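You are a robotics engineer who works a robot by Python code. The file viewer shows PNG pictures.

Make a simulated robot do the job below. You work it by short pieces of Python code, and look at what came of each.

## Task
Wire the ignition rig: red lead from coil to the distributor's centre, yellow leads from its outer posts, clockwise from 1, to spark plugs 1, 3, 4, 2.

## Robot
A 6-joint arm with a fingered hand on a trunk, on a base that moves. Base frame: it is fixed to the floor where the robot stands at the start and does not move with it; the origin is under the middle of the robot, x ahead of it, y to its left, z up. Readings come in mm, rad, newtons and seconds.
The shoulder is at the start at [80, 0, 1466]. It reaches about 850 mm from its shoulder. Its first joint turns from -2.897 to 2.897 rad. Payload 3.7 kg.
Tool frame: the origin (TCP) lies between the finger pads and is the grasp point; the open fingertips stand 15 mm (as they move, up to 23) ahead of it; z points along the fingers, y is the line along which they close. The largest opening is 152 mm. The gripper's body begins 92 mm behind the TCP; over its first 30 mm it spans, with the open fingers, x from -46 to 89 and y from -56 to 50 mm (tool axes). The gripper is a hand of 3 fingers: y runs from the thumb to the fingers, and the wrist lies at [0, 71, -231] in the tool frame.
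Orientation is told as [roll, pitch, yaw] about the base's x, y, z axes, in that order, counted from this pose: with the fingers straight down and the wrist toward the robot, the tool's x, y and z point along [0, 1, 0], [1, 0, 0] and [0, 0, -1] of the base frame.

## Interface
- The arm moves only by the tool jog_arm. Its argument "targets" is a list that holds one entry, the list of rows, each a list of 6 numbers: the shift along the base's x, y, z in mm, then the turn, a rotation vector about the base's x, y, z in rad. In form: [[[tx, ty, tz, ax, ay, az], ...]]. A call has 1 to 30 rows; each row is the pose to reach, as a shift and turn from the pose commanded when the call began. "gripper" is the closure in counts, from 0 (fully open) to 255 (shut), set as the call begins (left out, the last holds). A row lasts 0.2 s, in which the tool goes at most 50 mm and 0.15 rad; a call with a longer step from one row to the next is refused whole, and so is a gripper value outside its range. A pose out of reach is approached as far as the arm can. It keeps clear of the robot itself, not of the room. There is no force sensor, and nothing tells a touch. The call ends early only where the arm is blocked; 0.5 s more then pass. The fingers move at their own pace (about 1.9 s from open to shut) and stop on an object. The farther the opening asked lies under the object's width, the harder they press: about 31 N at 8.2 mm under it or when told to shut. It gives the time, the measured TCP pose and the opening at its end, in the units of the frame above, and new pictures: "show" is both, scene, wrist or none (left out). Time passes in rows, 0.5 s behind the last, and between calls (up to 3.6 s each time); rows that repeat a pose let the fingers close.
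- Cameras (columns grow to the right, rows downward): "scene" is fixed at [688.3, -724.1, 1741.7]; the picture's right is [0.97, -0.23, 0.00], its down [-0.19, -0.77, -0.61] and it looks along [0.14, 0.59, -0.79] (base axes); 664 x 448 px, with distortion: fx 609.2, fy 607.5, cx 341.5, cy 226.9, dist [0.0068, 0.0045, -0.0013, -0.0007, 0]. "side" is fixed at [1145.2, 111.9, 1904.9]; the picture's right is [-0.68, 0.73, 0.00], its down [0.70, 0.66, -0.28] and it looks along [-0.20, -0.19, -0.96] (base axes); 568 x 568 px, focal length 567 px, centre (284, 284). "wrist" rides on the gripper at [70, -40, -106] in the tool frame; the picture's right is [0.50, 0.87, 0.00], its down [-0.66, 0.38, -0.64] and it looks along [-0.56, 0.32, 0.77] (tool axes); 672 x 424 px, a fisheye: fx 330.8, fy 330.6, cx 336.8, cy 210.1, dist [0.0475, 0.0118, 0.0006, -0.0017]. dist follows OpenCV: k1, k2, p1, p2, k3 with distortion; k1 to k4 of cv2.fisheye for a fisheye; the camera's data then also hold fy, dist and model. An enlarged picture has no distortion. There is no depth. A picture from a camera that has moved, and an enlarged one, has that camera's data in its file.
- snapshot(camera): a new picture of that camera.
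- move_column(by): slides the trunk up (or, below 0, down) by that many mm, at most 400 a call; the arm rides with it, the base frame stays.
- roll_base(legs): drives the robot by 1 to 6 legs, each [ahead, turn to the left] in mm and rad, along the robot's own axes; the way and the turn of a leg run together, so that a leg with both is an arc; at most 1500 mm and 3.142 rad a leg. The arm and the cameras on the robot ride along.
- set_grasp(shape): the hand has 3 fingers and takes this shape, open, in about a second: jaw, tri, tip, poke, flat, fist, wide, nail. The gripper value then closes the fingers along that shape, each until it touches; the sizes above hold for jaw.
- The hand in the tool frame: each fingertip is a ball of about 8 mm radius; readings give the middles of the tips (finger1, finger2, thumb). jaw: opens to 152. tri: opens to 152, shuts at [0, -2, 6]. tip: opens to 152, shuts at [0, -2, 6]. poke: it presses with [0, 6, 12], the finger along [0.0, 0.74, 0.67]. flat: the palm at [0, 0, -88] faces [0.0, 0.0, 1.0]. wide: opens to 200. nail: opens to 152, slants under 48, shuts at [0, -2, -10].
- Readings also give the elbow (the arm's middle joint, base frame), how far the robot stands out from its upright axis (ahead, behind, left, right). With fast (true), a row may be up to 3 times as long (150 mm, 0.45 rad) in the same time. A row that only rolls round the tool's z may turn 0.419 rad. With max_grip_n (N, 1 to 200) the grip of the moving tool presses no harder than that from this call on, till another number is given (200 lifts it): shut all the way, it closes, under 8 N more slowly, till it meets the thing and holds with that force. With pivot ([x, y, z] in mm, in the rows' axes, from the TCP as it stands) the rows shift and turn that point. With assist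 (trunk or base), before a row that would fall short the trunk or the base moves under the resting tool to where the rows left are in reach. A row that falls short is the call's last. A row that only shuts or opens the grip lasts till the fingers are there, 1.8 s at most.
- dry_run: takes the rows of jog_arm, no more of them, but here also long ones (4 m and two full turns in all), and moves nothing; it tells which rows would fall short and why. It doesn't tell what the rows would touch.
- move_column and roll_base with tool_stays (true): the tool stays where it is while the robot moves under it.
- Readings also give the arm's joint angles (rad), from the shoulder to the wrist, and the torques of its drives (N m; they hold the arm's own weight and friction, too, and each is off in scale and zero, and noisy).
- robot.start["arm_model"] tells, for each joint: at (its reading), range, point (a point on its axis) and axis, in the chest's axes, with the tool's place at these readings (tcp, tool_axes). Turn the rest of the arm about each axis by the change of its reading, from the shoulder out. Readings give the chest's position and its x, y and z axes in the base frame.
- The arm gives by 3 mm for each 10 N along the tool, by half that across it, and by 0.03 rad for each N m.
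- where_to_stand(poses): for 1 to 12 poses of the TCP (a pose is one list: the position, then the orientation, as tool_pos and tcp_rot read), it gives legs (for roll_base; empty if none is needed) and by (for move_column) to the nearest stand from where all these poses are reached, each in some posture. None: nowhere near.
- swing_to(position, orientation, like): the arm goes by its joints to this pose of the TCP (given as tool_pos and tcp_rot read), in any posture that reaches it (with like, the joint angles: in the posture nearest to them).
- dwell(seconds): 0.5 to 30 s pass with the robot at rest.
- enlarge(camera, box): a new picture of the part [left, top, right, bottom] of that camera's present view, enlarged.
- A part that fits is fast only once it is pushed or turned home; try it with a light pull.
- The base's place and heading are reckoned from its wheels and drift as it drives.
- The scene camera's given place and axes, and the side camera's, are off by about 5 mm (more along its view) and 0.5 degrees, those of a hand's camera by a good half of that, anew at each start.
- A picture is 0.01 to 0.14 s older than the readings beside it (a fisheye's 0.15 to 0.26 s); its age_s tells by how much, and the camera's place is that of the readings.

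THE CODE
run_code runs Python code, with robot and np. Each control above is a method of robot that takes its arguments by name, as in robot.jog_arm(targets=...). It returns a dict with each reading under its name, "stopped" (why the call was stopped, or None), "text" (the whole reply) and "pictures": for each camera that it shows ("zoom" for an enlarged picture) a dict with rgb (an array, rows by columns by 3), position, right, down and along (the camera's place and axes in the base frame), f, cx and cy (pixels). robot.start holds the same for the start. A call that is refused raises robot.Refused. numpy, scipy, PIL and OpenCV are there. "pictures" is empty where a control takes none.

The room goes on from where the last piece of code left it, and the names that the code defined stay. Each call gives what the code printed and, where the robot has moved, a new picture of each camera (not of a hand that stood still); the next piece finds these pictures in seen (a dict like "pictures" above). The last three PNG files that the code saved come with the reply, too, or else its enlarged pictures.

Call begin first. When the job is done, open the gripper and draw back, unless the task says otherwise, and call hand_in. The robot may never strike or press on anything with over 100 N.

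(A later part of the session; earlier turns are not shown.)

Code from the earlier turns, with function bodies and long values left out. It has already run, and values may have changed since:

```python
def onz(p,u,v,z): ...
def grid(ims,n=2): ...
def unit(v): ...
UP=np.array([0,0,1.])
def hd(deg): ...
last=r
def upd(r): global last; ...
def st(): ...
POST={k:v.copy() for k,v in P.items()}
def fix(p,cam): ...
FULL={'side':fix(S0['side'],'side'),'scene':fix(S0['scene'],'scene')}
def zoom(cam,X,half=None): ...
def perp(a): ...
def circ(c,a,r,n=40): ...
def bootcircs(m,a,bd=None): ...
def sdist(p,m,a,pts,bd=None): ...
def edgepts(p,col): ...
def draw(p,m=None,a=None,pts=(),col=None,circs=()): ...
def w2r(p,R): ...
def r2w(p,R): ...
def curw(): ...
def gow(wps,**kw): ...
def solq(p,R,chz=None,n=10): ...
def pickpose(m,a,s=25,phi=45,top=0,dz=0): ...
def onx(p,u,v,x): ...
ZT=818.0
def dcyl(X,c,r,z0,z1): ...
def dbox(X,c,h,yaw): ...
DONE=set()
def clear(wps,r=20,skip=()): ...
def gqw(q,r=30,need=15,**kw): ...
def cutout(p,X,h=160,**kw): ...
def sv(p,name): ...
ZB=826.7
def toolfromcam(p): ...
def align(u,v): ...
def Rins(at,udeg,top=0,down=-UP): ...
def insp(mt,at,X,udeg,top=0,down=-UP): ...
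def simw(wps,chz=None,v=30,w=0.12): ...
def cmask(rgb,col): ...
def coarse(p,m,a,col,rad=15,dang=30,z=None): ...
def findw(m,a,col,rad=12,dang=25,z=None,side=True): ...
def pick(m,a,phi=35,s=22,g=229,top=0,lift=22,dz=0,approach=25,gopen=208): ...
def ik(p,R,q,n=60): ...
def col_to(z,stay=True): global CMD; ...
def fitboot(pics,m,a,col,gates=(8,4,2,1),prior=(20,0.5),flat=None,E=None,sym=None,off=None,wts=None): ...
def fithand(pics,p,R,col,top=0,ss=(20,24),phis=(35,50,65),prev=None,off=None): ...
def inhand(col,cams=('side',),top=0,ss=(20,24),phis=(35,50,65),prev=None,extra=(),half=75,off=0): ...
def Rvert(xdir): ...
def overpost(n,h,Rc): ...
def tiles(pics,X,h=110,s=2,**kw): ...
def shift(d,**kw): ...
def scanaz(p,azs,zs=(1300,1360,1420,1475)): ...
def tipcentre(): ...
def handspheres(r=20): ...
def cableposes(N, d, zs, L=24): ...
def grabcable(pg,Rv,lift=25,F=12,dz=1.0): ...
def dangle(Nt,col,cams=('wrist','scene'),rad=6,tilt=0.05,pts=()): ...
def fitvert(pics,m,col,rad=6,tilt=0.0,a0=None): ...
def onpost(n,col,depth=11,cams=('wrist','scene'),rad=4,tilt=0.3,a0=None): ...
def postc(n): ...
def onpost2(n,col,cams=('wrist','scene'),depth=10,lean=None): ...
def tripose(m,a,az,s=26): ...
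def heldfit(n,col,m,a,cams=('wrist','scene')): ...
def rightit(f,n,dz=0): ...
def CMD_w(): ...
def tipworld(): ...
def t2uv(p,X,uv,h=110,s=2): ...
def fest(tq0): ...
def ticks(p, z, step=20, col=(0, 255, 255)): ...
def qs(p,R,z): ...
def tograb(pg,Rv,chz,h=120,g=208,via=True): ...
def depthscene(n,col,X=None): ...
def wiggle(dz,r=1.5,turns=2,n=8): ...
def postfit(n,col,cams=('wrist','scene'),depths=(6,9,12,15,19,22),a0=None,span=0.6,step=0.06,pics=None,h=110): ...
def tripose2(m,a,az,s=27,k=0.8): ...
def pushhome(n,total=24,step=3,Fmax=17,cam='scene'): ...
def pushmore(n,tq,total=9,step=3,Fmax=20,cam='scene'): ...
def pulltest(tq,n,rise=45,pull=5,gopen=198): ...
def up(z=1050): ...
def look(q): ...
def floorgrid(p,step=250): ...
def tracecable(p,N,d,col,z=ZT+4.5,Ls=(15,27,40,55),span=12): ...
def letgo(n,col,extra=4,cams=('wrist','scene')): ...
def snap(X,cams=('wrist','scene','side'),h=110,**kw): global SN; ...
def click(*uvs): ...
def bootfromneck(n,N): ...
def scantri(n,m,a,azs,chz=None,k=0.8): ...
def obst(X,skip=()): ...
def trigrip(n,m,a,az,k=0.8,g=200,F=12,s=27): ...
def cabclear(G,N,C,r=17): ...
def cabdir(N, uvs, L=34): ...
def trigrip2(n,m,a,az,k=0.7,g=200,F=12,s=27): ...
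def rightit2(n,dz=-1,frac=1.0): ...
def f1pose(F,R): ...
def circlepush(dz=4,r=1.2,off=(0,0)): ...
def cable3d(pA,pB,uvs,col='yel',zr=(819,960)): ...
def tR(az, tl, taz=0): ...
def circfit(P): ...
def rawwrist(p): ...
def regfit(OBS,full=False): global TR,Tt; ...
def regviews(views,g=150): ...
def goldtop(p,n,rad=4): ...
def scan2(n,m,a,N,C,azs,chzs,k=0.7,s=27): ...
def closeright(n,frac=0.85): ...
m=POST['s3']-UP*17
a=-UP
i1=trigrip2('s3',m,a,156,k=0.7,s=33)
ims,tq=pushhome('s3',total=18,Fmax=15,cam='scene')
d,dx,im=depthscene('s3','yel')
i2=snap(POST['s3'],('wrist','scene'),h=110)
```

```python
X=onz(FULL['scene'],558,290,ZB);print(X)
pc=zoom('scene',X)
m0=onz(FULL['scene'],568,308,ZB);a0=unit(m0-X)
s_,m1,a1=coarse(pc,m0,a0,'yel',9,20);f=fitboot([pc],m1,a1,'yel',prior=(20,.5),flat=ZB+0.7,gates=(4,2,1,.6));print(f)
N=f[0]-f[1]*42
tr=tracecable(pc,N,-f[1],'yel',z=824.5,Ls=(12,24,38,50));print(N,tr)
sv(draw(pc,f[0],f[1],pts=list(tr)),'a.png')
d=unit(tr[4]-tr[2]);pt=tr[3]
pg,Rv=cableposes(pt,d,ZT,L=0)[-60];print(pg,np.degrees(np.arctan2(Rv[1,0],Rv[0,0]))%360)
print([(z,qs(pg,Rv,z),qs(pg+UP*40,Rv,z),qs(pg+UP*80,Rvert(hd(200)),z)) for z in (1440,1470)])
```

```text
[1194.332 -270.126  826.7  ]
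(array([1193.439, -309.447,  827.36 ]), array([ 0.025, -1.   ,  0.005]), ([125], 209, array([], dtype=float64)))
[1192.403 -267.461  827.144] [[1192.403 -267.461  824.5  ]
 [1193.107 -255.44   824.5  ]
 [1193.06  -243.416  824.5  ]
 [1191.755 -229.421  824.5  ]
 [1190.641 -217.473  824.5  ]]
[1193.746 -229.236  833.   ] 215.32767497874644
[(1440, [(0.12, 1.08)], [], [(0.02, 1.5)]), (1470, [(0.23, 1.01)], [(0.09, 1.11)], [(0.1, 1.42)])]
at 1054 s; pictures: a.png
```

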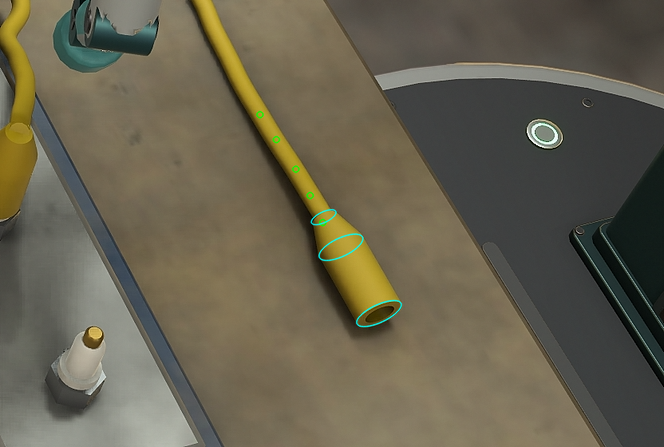

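```python
Rv=Rvert(hd(212))
col_to(1474,stay=True)
wp=[(np.array([1150,-235,960.]),Rvert(hd(175))),(pg+UP*70,Rvert(hd(200))),(pg+UP*32,Rv)]
print(simw(wp))
gow(wp,v=15,hold=3,gripper=213);st()
pw=zoom('wrist',pt)
tr2=tracecable(pw,N,hd(92),'yel',z=824,Ls=(12,24,36));print(tr2,curw()[0]-pg)
sv(draw(pw,pts=list(tr2)+[N]),'a.png')
```

```text
((True, 0.1421387317380336, array([-0.004,  0.189,  0.   ,  1.329,  0.62 , -1.853,  1.125])), [(32.0, 'table'), (45.4, 's3'), (54.2, 'plate')])
pos [1154.4, -194.0, 867.2] rot [0.001, 0.006, 2.052] gap 25.2 tips [[17.5, 10.3, 6.6], [-17.5, 9.8, 6.6], [-0.3, -20.9, 5.2]]
  q [0.002, 0.185, 0.0, 1.34, 0.627, -1.862, 1.131] tq [0.12, 7.28, -0.45, 4.41, 0.31, 0.08, 0.05] chest [1556.6, -147.1, 1473.9] base [1559.4, -146.2, 3.105] elbow [1379.8, -140.7, 1144.2]
[[1192.403 -267.461  824.   ]
 [1190.361 -255.525  824.   ]
 [1189.938 -243.422  824.   ]
 [1189.269 -231.438  824.   ]] [ 2.274  1.024 33.374]
at 1059 s; pictures: scene, wrist, side, a.png
```

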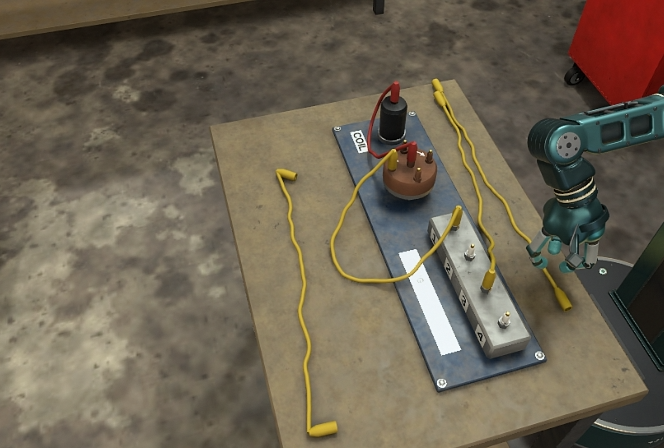

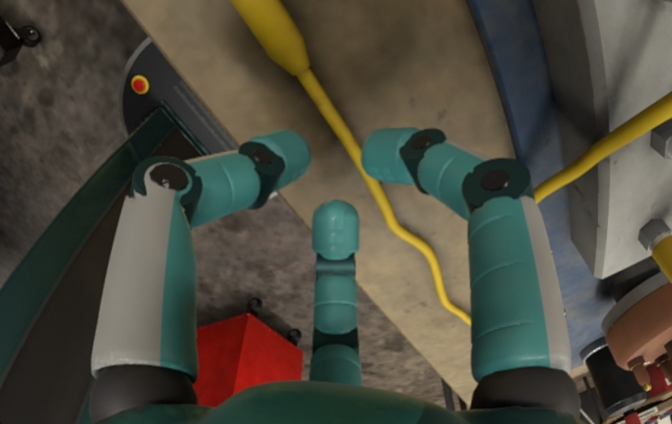

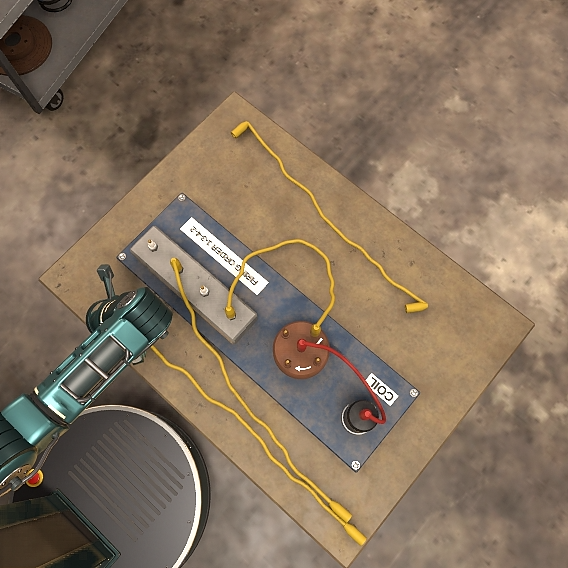

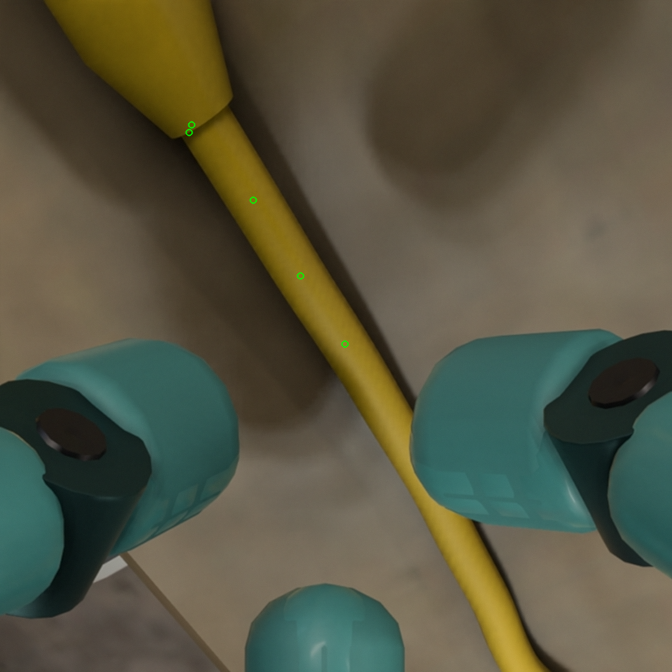

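```python
pg=pg+np.array([-2.5,0,0])
grabcable(pg,Rv,lift=14,dz=1.5)
wp=[(np.array([1180,-290,880.]),Rvert(hd(210))),(np.array([1160,-310,920.]),tR(206,0.1,266))]
print(simw(wp))
gow(wp,v=8,w=0.06,hold=3,usecmd=True);upd(robot.dwell(seconds=1.5));st()
p,R=curw()
ims=snap(p+R@np.array([22,-28,25]),h=150)
sv(grid(ims,3),'a.png')
```

```text
pos [1151.8, -196.2, 835.5] rot [0.001, 0.006, 2.052] gap 25.2 tips [[17.5, 10.3, 6.6], [-17.5, 9.8, 6.6], [-0.3, -20.9, 5.2]]
  q [-0.003, 0.225, 0.0, 1.164, 0.609, -1.747, 1.054] tq [0.22, 7.11, -0.56, 4.14, 0.26, 0.0, -0.02] chest [1556.5, -147.2, 1473.9] base [1559.4, -146.2, 3.105] elbow [1370.8, -143.2, 1150.8]
pos [1149.7, -195.2, 837.7] rot [0.003, 0.004, 2.05] gap 0.1 tips [[11.9, 6.5, 8.0], [-5.0, 3.6, 7.2], [-0.2, -4.7, 5.7]]
  q [-0.002, 0.223, 0.0, 1.171, 0.609, -1.749, 1.056] tq [-0.06, 6.29, -0.32, 3.31, 0.15, -0.14, 0.12] chest [1556.7, -147.0, 1473.9] base [1559.4, -146.2, 3.105] elbow [1368.2, -140.7, 1149.8]
pos [1151.4, -194.8, 847.7] rot [0.001, 0.006, 2.052] gap 0.1 tips [[11.9, 6.5, 8.0], [-3.3, 2.7, 6.3], [-0.2, -4.7, 5.7]]
  q [0.0, 0.211, 0.0, 1.232, 0.614, -1.794, 1.082] tq [0.21, 7.42, -0.56, 4.58, 0.28, -0.14, 0.12] chest [1556.6, -147.1, 1473.9] base [1559.4, -146.2, 3.105] elbow [1372.1, -139.5, 1149.4]
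((True, 0.21129217953963586, array([-0.142,  0.272,  0.   ,  1.392,  0.786, -1.796,  1.406])), [(24.9, 'table'), (45.3, 'plate'), (47.9, 'block')])
pos [1116.4, -273.8, 922.1] rot [0.051, 0.086, 1.953] gap 0.1 tips [[11.1, 7.0, 7.5], [-3.3, 2.7, 6.3], [-0.2, -4.7, 5.7]]
  q [-0.145, 0.269, 0.0, 1.407, 0.787, -1.801, 1.417] tq [-0.22, 8.37, -0.37, 4.68, 0.47, 0.21, 0.03] chest [1556.5, -147.1, 1473.9] base [1559.4, -146.2, 3.105] elbow [1355.2, -158.2, 1153.3]
at 1070 s; pictures: scene, wrist, side, a.png
```

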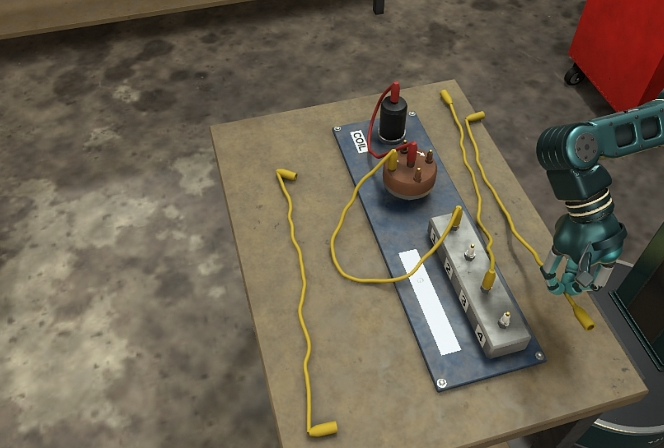

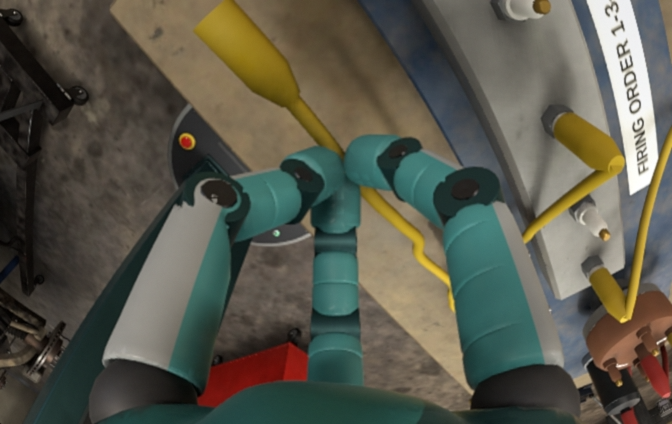

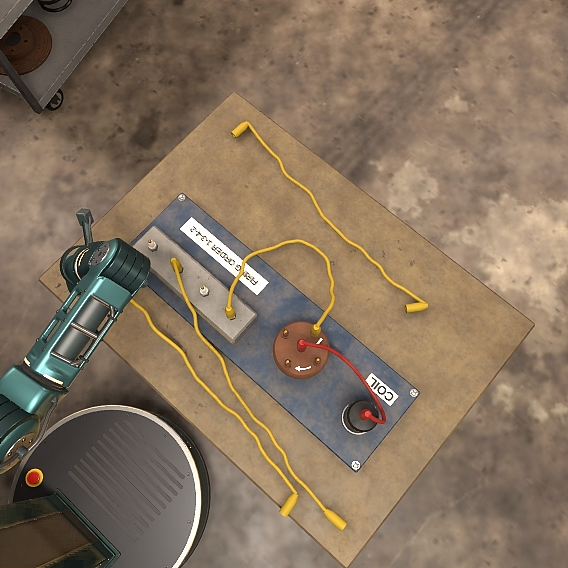

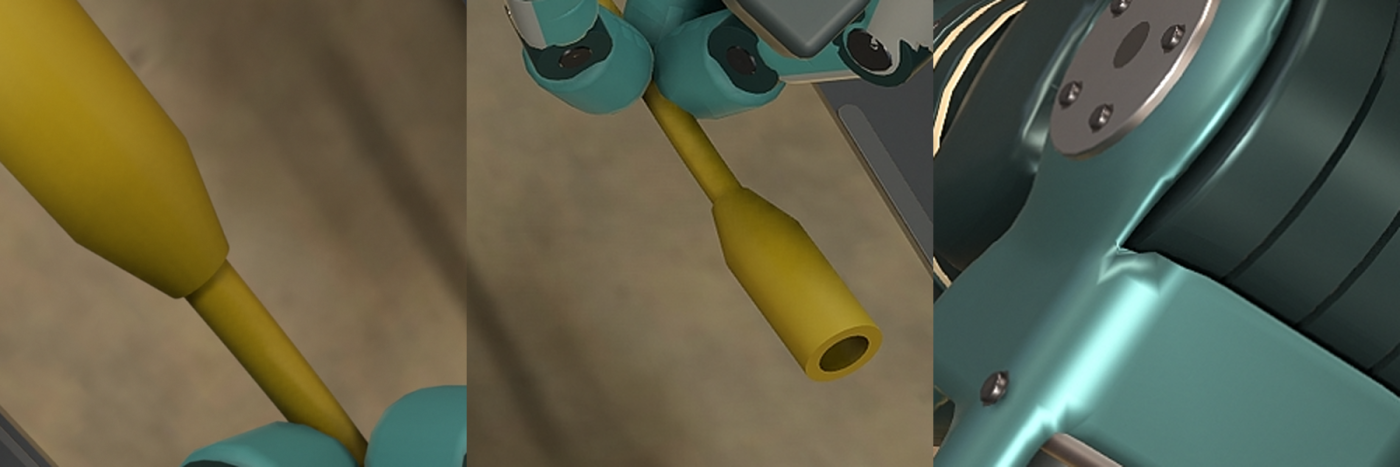

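```python
Rv=Rvert(hd(210))
gow([(np.array([1178,-305,865.]),Rv),(np.array([1178,-305,837.]),Rv)],v=7,w=0.06,hold=2,usecmd=True)
shift([0,0,0],gripper=213,hold=4);shift([0,3,32],v=6,hold=3);st()
ims=snap(np.array([1177,-340,ZB]),('wrist','scene'),h=150)
sv(grid(ims,2),'a.png')
```

```text
pos [1132.7, -265.9, 871.1] rot [0.002, 0.006, 2.022] gap 25.5 tips [[17.9, 9.8, 7.4], [-17.7, 9.8, 5.1], [-0.4, -20.7, 6.7]]
  q [-0.19, 0.258, 0.0, 1.253, 0.675, -1.712, 1.304] tq [0.01, 8.3, -0.6, 4.12, 0.29, 0.04, 0.05] chest [1556.5, -147.2, 1473.9] base [1559.4, -146.2, 3.105] elbow [1358.1, -164.1, 1151.4]
at 1077 s; pictures: scene, wrist, side, a.png
```

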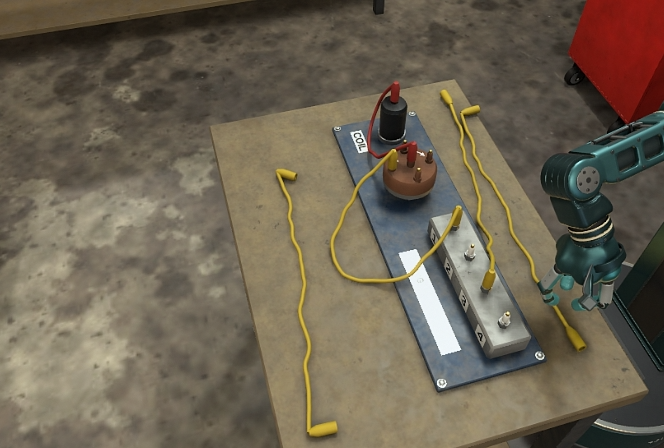

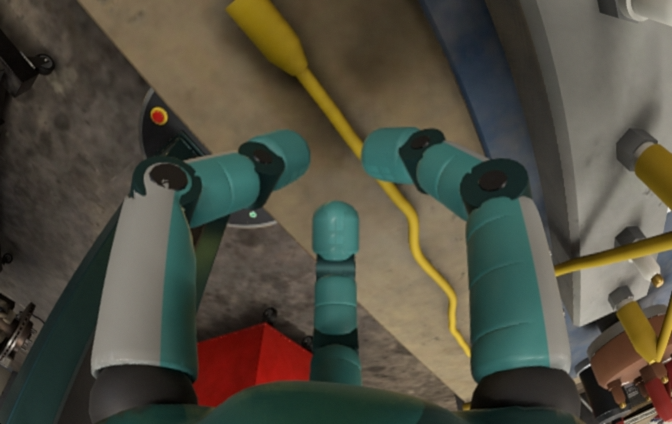

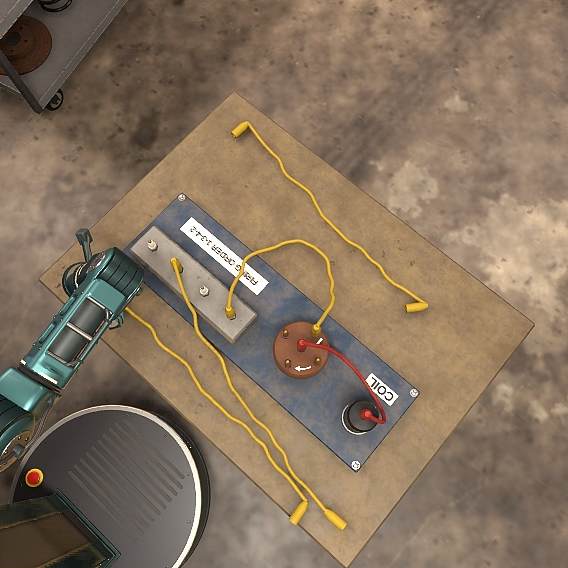

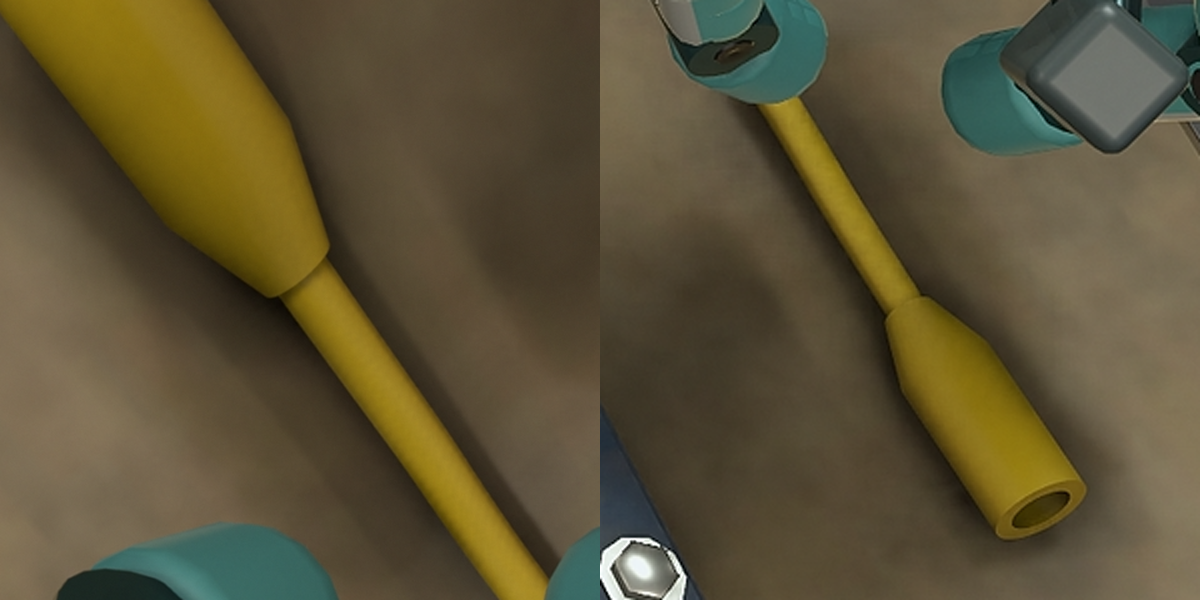

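```python
N,res=click((303,272),(908,308));print(N,res)
Nw=onz(SN[0][0],*t2uv(SN[0][0],SN[1],(303,272),150),827.5);print(Nw)
tr=tracecable(SN[0][0],Nw,hd(92),'yel',z=824.5,Ls=(12,24,36));print(tr)
d=unit(tr[3]-tr[0]);pt=tr[0]+d*41
pg,Rv=cableposes(pt,d,ZT,L=0)[-60];print(pg,np.degrees(np.arctan2(Rv[1,0],Rv[0,0]))%360)
gow([(pg+UP*20,Rv)],v=6,hold=3);st()
grabcable(pg,Rv,lift=14,dz=1.5)
gow([(pg+np.array([-10,-15,70]),Rvert(hd(207)))],v=8,hold=3,usecmd=True);upd(robot.dwell(seconds=2));st()
p,R=curw()
ims=snap(p+R@np.array([22,-28,25]),('wrist','scene'),h=150)
sv(grid(ims,2),'a.png')
```

```text
[1173.843 -343.891  832.768] [0.5, 0.5]
[1174.794 -342.523  827.5  ]
[[1174.794 -342.523  824.5  ]
 [1175.124 -330.504  824.5  ]
 [1174.33  -318.478  824.5  ]
 [1173.539 -306.504  824.5  ]]
[1175.365 -301.479  833.   ] 211.99508048710766
pos [1127.6, -266.6, 854.2] rot [-0.003, 0.001, 2.055] gap 25.5 tips [[17.9, 9.8, 7.4], [-17.7, 9.8, 5.1], [-0.4, -20.7, 6.7]]
  q [-0.192, 0.304, 0.0, 1.117, 0.656, -1.665, 1.225] tq [0.04, 7.95, -0.28, 4.89, 0.34, -0.04, 0.09] chest [1556.6, -147.1, 1473.9] base [1559.4, -146.2, 3.105] elbow [1346.2, -167.7, 1158.8]
pos [1127.7, -266.7, 835.8] rot [-0.003, 0.001, 2.055] gap 25.5 tips [[17.1, 10.3, 5.8], [-17.7, 9.8, 5.1], [-0.4, -20.7, 6.7]]
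  q [-0.194, 0.326, 0.0, 1.011, 0.654, -1.597, 1.173] tq [0.37, 7.83, -0.74, 3.82, 0.06, 0.01, 0.09] chest [1556.9, -147.1, 1473.9] base [1559.4, -146.2, 3.105] elbow [1338.7, -164.8, 1158.1]
pos [1127.8, -265.5, 837.1] rot [-0.001, -0.003, 2.055] gap 0.0 tips [[10.7, 6.5, 8.4], [-6.9, 3.1, 6.8], [0.3, -7.1, 5.8]]
  q [-0.192, 0.325, 0.0, 1.019, 0.653, -1.599, 1.175] tq [-0.17, 6.66, -0.26, 3.03, 0.14, -0.11, 0.15] chest [1558.3, -146.0, 1473.3] base [1559.4, -146.2, 3.105] elbow [1338.7, -164.8, 1158.1]
pos [1129.1, -266.0, 847.9] rot [-0.003, 0.0, 2.055] gap 0.0 tips [[11.2, 7.2, 8.0], [-6.0, 2.7, 6.2], [0.3, -5.9, 5.8]]
  q [-0.19, 0.307, 0.0, 1.087, 0.654, -1.644, 1.208] tq [0.0, 8.75, -0.52, 4.14, 0.31, 0.06, 0.05] chest [1558.4, -147.0, 1474.0] base [1559.4, -146.2, 3.105] elbow [1343.0, -165.4, 1158.3]
pos [1117.5, -280.9, 904.5] rot [-0.004, 0.002, 1.968] gap 0.0 tips [[11.2, 7.2, 8.0], [-6.0, 2.7, 6.2], [0.1, -6.3, 5.3]]
  q [-0.22, 0.291, 0.0, 1.33, 0.691, -1.751, 1.44] tq [0.03, 8.57, -0.51, 4.69, 0.34, 0.12, 0.05] chest [1558.3, -147.0, 1474.0] base [1559.4, -146.2, 3.105] elbow [1349.4, -167.3, 1156.0]
at 1088 s; pictures: scene, wrist, side, a.png
```

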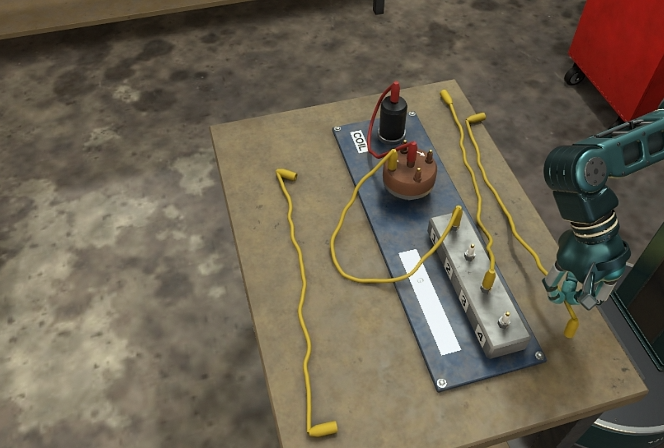

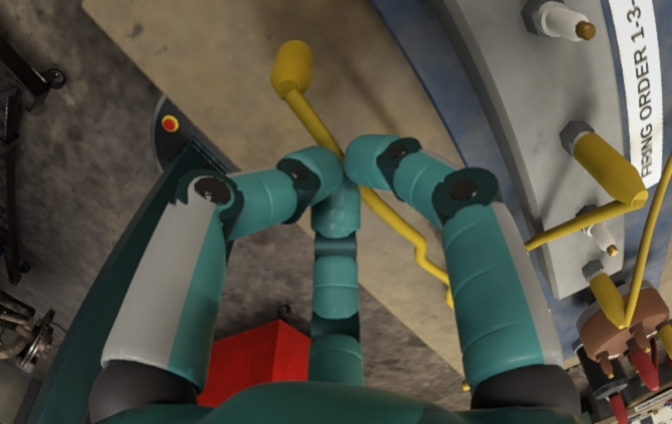

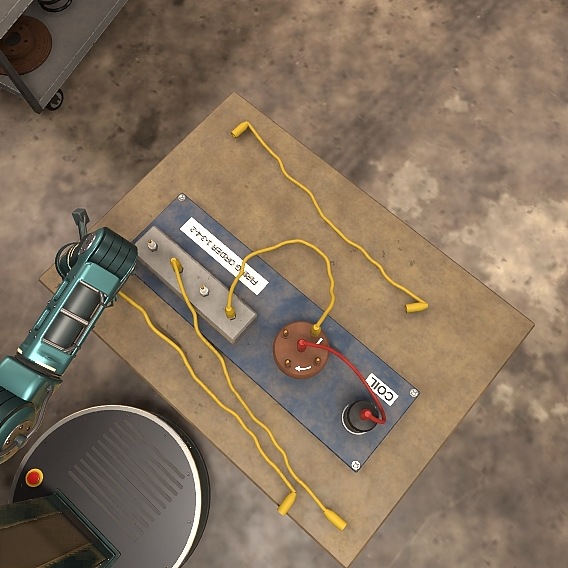

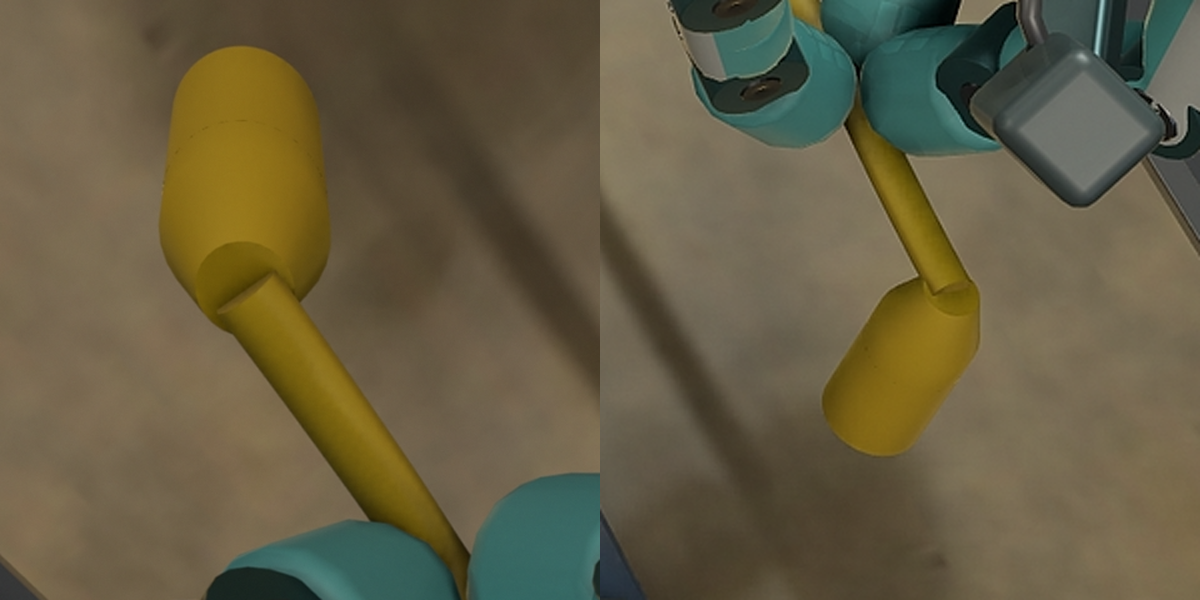

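```python
Nn,res=click((245,290),(949,293));p,R=curw();Nt=R.T@(Nn-p);print(Nn,res,Nt)
Rc=tR(191,0.38,251)
H=overpost('s4',20,Rc);L_=overpost('s4',-14,Rc);print(H[0],L_[0])
wp=[(np.array([1130,-305,955.]),tR(201,0.25,261)),(H[0]+np.array([14,8,10]),tR(193,0.38,253)),H]
print(simw(wp+[L_]),clear([L_],12),clear([L_],21))
gow(wp,v=8,w=0.05,hold=2,usecmd=True);upd(robot.dwell(seconds=6));st()
Nt1,N,f,ims=dangle(Nt,'yel',cams=('wrist','scene'),pts=[POST['s4']])
print(f[0]-POST['s4'])
sv(grid(ims,3),'a.png')
```

```text
[1157.081 -360.327  896.172] [0.2, 0.2] [ 26.78  -34.429   7.463]
[1074.324 -291.506  960.383] [1074.324 -291.506  926.383]
((True, 0.20050338469584994, array([ 0.057,  0.419,  0.   ,  1.064,  1.037, -1.589,  1.241])), [(2.2, 's3'), (22.3, 's4'), (35.1, 'block')]) [(3.4, 's3'), (23.2, 's4'), (36.4, 'block')] [(1.4, 's3'), (21.9, 's4'), (33.7, 'block')]
pos [1029.1, -247.9, 962.4] rot [0.198, 0.323, 1.721] gap 0.0 tips [[11.2, 7.2, 8.0], [-6.0, 2.7, 6.2], [0.1, -6.3, 5.3]]
  q [0.056, 0.393, 0.0, 1.244, 1.042, -1.662, 1.375] tq [0.22, 9.32, -0.63, 4.87, 0.65, 0.34, -0.02] chest [1558.3, -146.9, 1474.0] base [1559.4, -146.2, 3.105] elbow [1313.1, -129.7, 1171.8]
mouth [1057.414 -331.382  920.477] axis [-0.015  0.01  -1.   ] inl [70, 54] Nt [ 22.468 -34.639  15.006]
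[ 2.706 -1.266 13.499]
at 1103 s; pictures: scene, wrist, side, a.png
```

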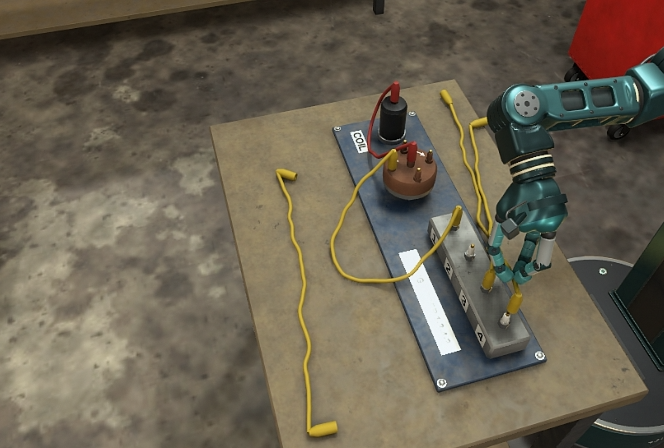

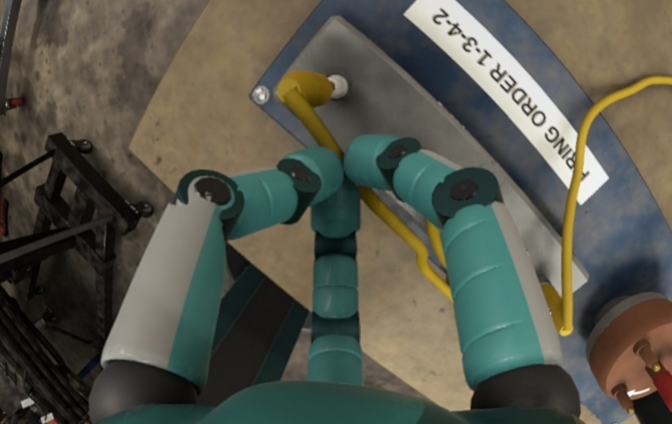

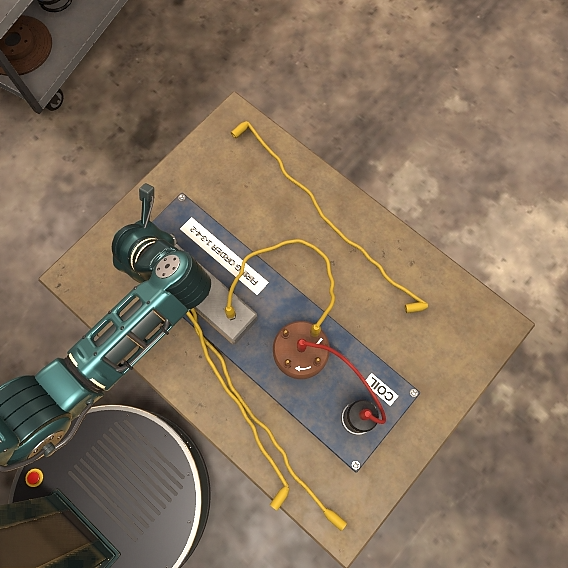

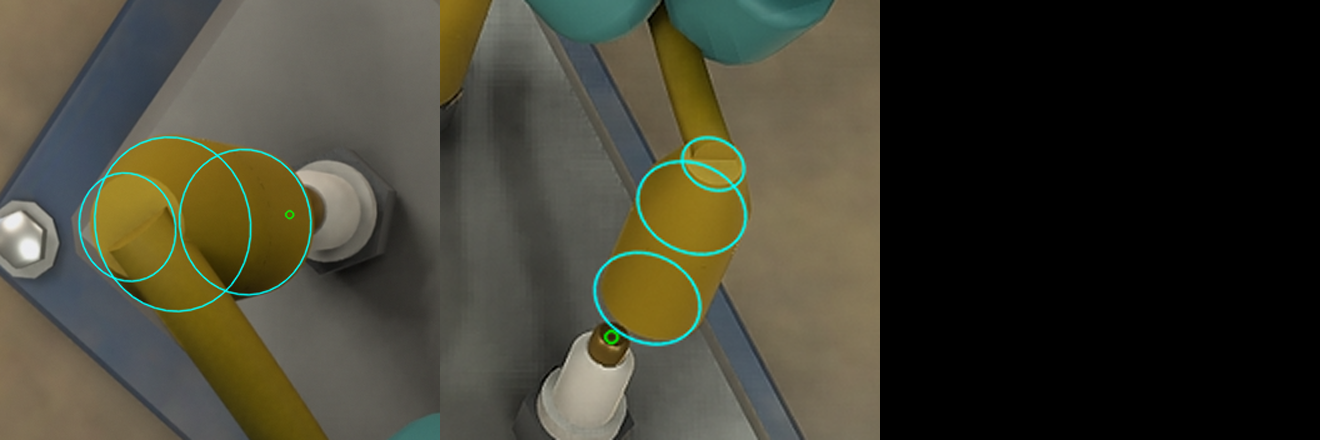

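```python
shift([-2.9,0.9,-8],v=1.5,hold=2);upd(robot.dwell(seconds=5));st()
Nt1,N,f,ims=dangle(Nt1,'yel',cams=('wrist','scene'),pts=[POST['s4']],rad=4)
print(f[0]-POST['s4'],clear([(curw()[0]-UP*18,curw()[1])],21))
sv(grid(ims,2),'a.png')
```

```text
pos [1023.9, -248.8, 954.4] rot [0.198, 0.323, 1.721] gap 0.0 tips [[11.2, 7.2, 8.0], [-6.0, 2.7, 6.2], [0.1, -6.3, 5.3]]
  q [0.054, 0.412, 0.0, 1.183, 1.038, -1.639, 1.339] tq [0.11, 9.81, -0.38, 5.07, 0.65, 0.28, 0.02] chest [1558.3, -146.9, 1474.0] base [1559.4, -146.2, 3.105] elbow [1312.6, -129.6, 1173.6]
mouth [1052.56  -331.357  912.01 ] axis [-0.018  0.016 -1.   ] inl [73, 47] Nt [ 22.556 -34.827  14.378]
[-2.148 -1.241  5.032] [(7.3, 's3'), (26.4, 's4'), (42.7, 'block')]
at 1110 s; pictures: scene, wrist, side, a.png
```

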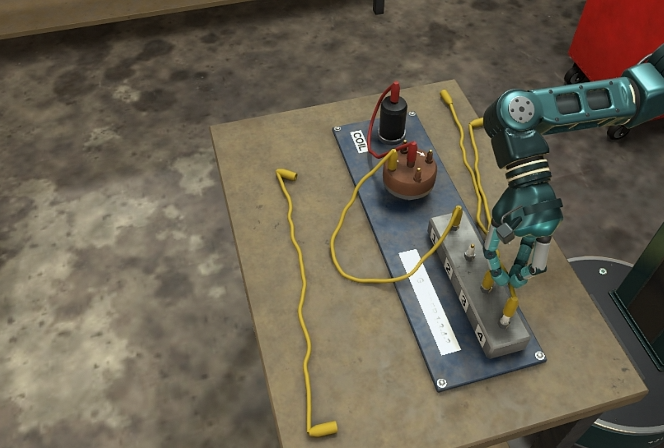

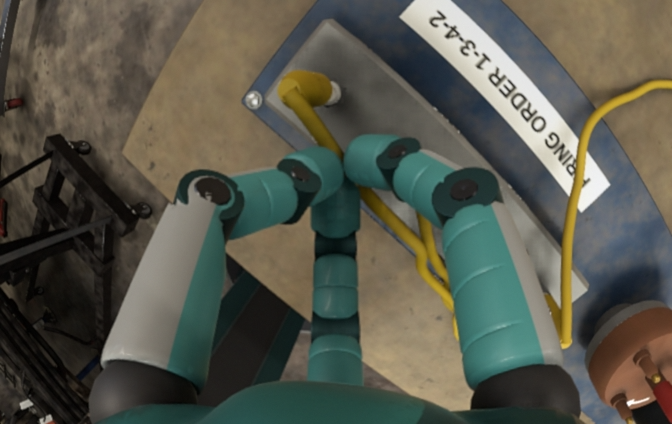

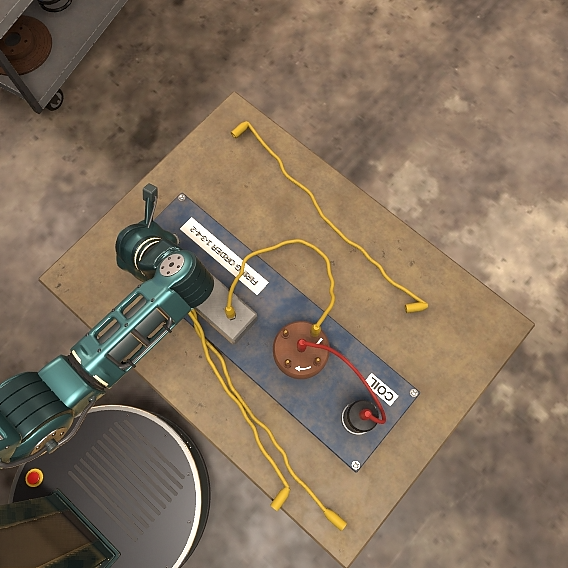

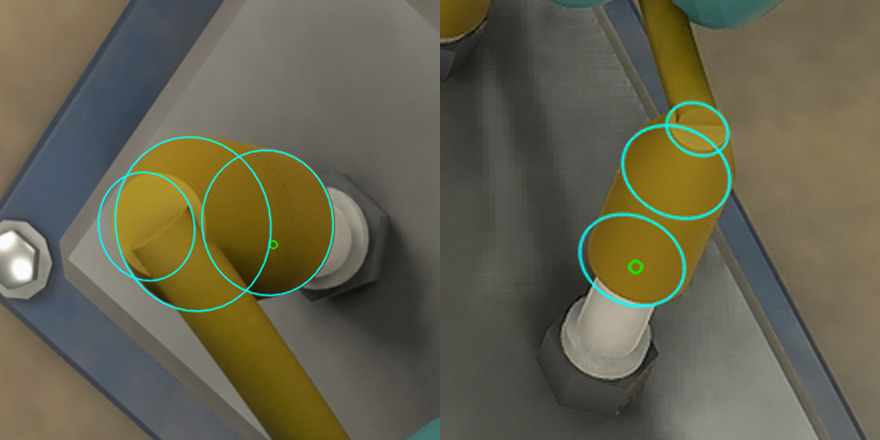

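```python
shift([1.4,1.3,0],v=1,hold=1);upd(robot.dwell(seconds=2.5))
ims=snap(POST['s4']+UP*12,('wrist','scene'),h=100,pts=[POST['s4']])
for dz in (-8,-6):
    shift([0,0,dz],v=1,hold=2)
    ims+=snap(POST['s4']+UP*12,('wrist','scene'),h=100,pts=[POST['s4']]);print(depthscene('s4','yel')[:2])
sv(grid(ims[0::2]+ims[1::2],3),'a.png')
```

```text
(np.float64(2.0), 0)
(np.float64(8.0), 0)
at 1119 s; pictures: scene, wrist, side, a.png
```

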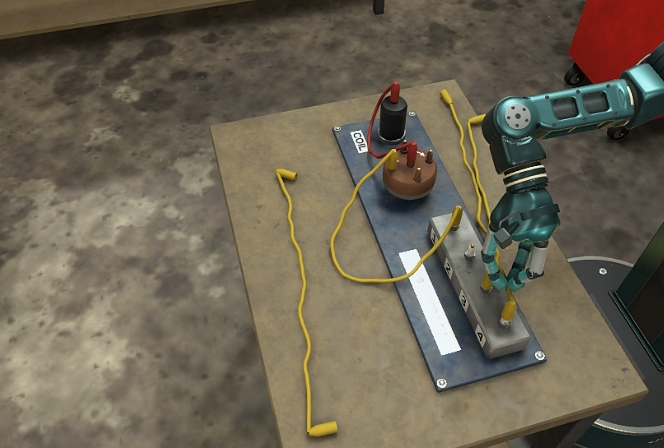

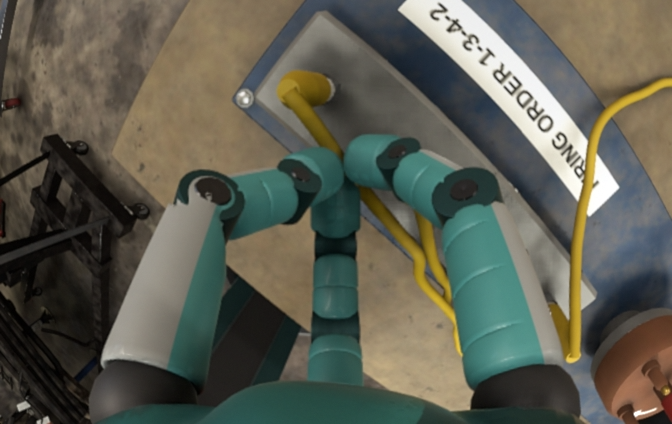

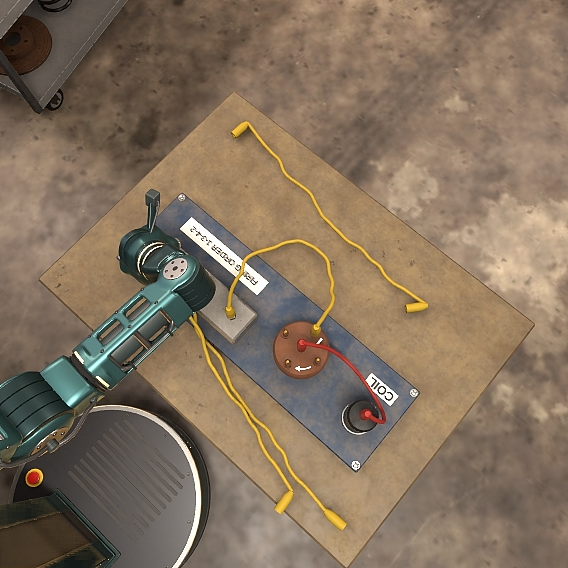

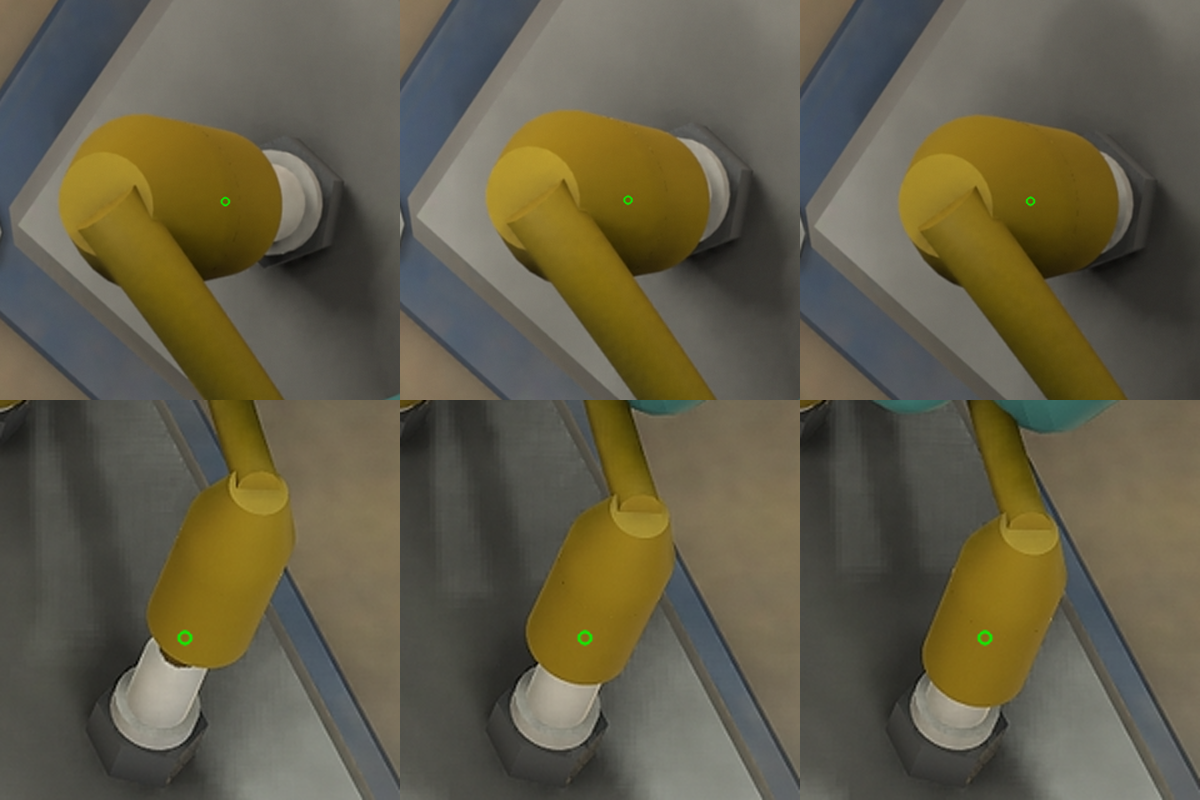

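```python
circlepush(4,1.3);print(depthscene('s4','yel')[:2])
shift([0,0,0],gripper=212,hold=5)
shift([3,2,36],v=5,hold=2);upd(robot.dwell(seconds=1));st()
ims=snap(POST['s4']+UP*15,('wrist','scene'),h=140,pts=[POST['s4']])
sv(grid(ims,2),'a.png')
```

```text
(np.float64(8.0), 0)
pos [1029.2, -246.1, 971.4] rot [0.198, 0.323, 1.721] gap 25.6 tips [[18.0, 10.1, 6.1], [-19.8, 11.7, 5.7], [0.4, -21.6, 5.8]]
  q [0.063, 0.393, 0.0, 1.279, 1.044, -1.686, 1.401] tq [0.15, 9.27, -0.53, 4.6, 0.59, 0.37, -0.01] chest [1558.4, -146.9, 1474.0] base [1559.4, -146.2, 3.105] elbow [1316.3, -126.3, 1170.5]
at 1126 s; pictures: scene, wrist, side, a.png
```

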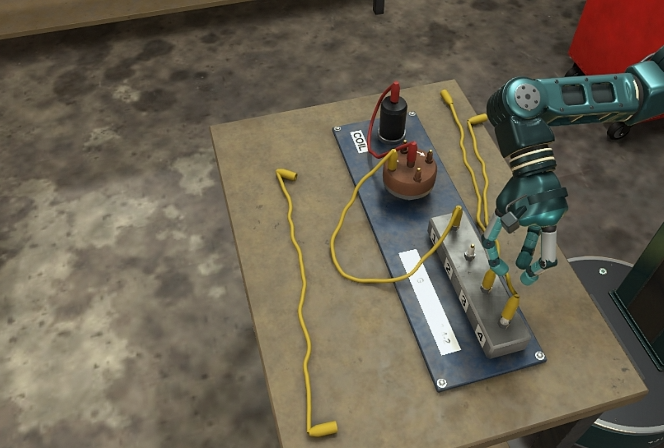

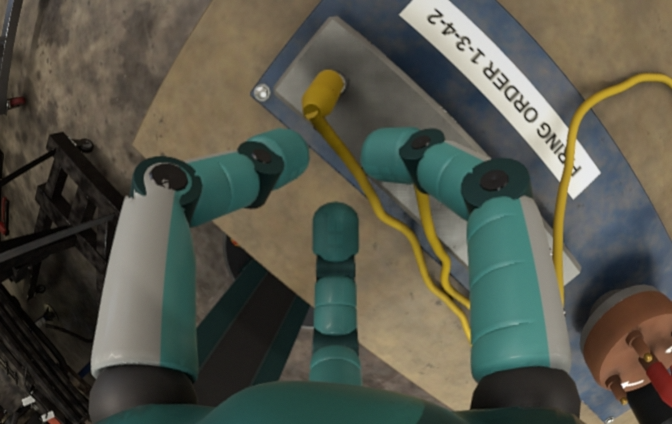

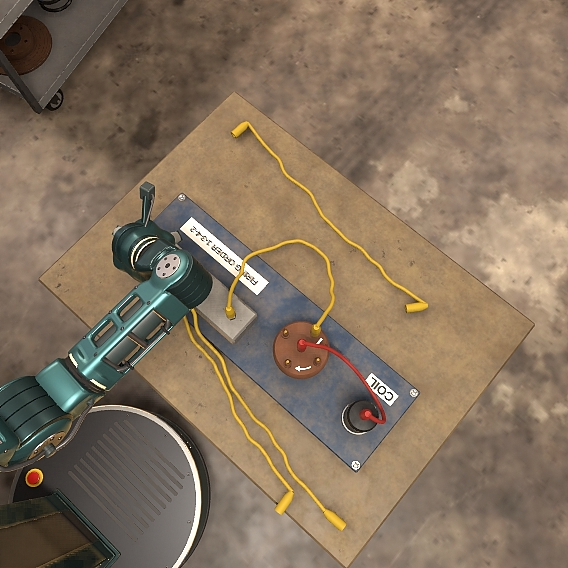

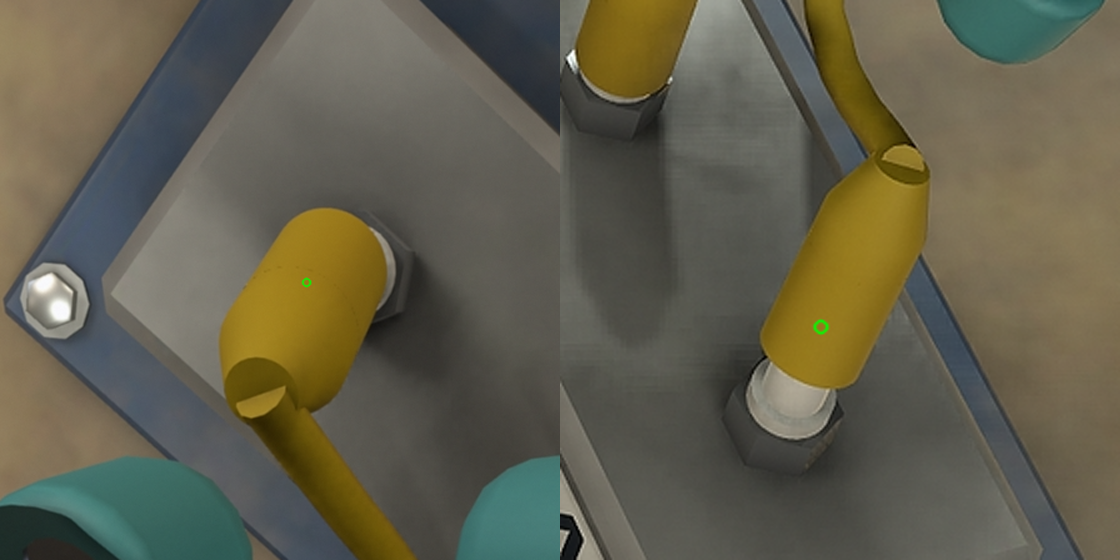

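```python
N,res=click((257,388),(902,165));print(N,res)
m,a=bootfromneck('s4',N);print(m-POST['s4'],a,np.degrees(np.arccos(-a[2])))
C=cabdir(N,[(385,552),(850,100)])
scan2('s4',m,a,N,C,range(140,200,10),(1400,1450),s=29)
sv(np.hstack(tiles(SN[0],SN[1],h=140,m=m,a=a,pts=[C])),'a.png')
```

```text
[1063.63  -321.399  940.274] [1.1, 1.1]
[ 0.     0.    -6.285] [-0.215 -0.21  -0.954] 17.492295080636705
cable az 72.64886115952807 elev -39.30825135156438 cond 0.3359508979010466
140 cab 0.0 [(12.3, 's3'), (42.4, 'block')] end [(22.6, 's3')] [(1400, [(0.53, 2.47)], [(0.44, 2.56)]), (1450, [(0.64, 2.36)], [(0.51, 2.49)])]
150 cab 2.5 [(15.7, 's3'), (41.7, 'block')] end [(26.5, 's3')] [(1400, [(0.72, 2.28)], [(0.63, 2.38)]), (1450, [(0.84, 2.16)], [(0.72, 2.29)])]
160 cab 3.4 [(20.5, 's3'), (41.1, 'block')] end [(29.6, 'block')] [(1400, [(0.64, 2.11)], []), (1450, [(0.78, 1.98)], [(0.78, 2.09)])]
170 cab 1.2 [(26.1, 's3'), (40.7, 'block')] end [(29.8, 'block')] [(1400, [(0.55, 1.95)], [(0.53, 2.03)]), (1450, [(0.67, 1.82)], [(0.71, 1.91)])]
180 cab -1.3 [(31.8, 's3'), (40.4, 'block')] end [(29.9, 'block')] [(1400, [(0.44, 1.8)], [(0.46, 1.86)]), (1450, [(0.57, 1.67)], [(0.64, 1.73)])]
190 cab -4.1 [(35.5, 's3'), (40.2, 'block')] end [(30.1, 'block')] [(1400, [(0.34, 1.65)], [(0.38, 1.7)]), (1450, [], [(0.58, 1.54)])]
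at 1126 s; pictures: a.png
```

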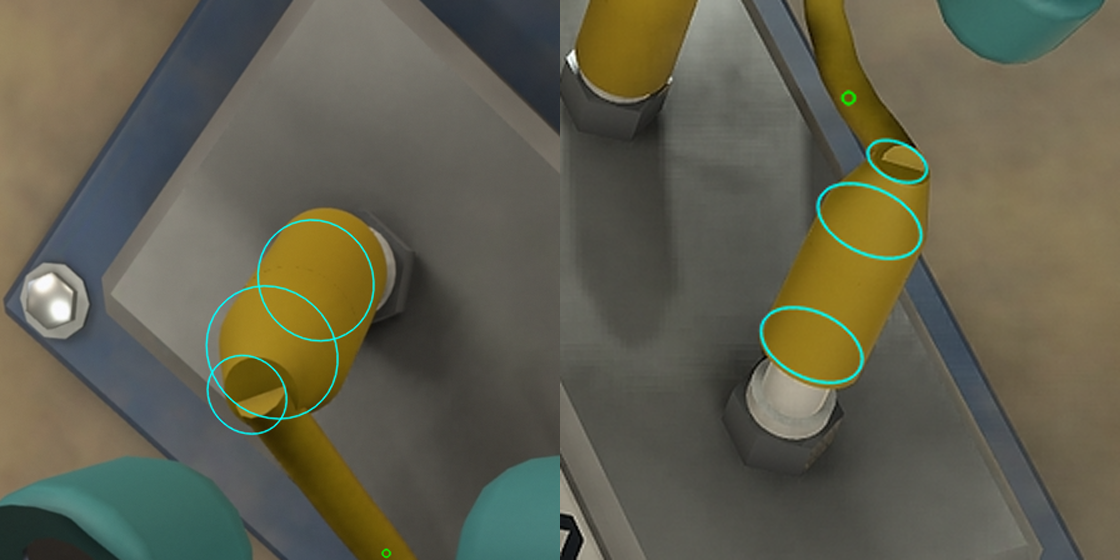

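```python
gow([(np.array([1070,-312,985.]),Rvert(hd(168)))],v=8,w=0.08,hold=0)
col_to(1420,stay=True)
i1=trigrip2('s4',m,a,157,k=0.8,s=29);st()
sv(grid(i1,2),'a.png')
```

```text
(True, 0.4084637506596447)
at [-0.961  0.822  0.31 ]
pos [1012.5, -278.6, 932.4] rot [0.097, 0.217, 1.105] gap 31.9 tips [[21.1, 12.3, 6.9], [-22.6, 12.6, 6.5], [0.2, -24.9, 6.4]]
  q [-0.138, 0.295, 0.0, 1.543, 0.721, -1.255, 2.091] tq [0.29, 8.66, -0.63, 5.35, 0.34, 0.84, 0.07] chest [1557.2, -146.1, 1421.8] base [1559.4, -146.2, 3.105] elbow [1348.4, -155.3, 1106.2]
at 1134 s; pictures: scene, wrist, side, a.png
```

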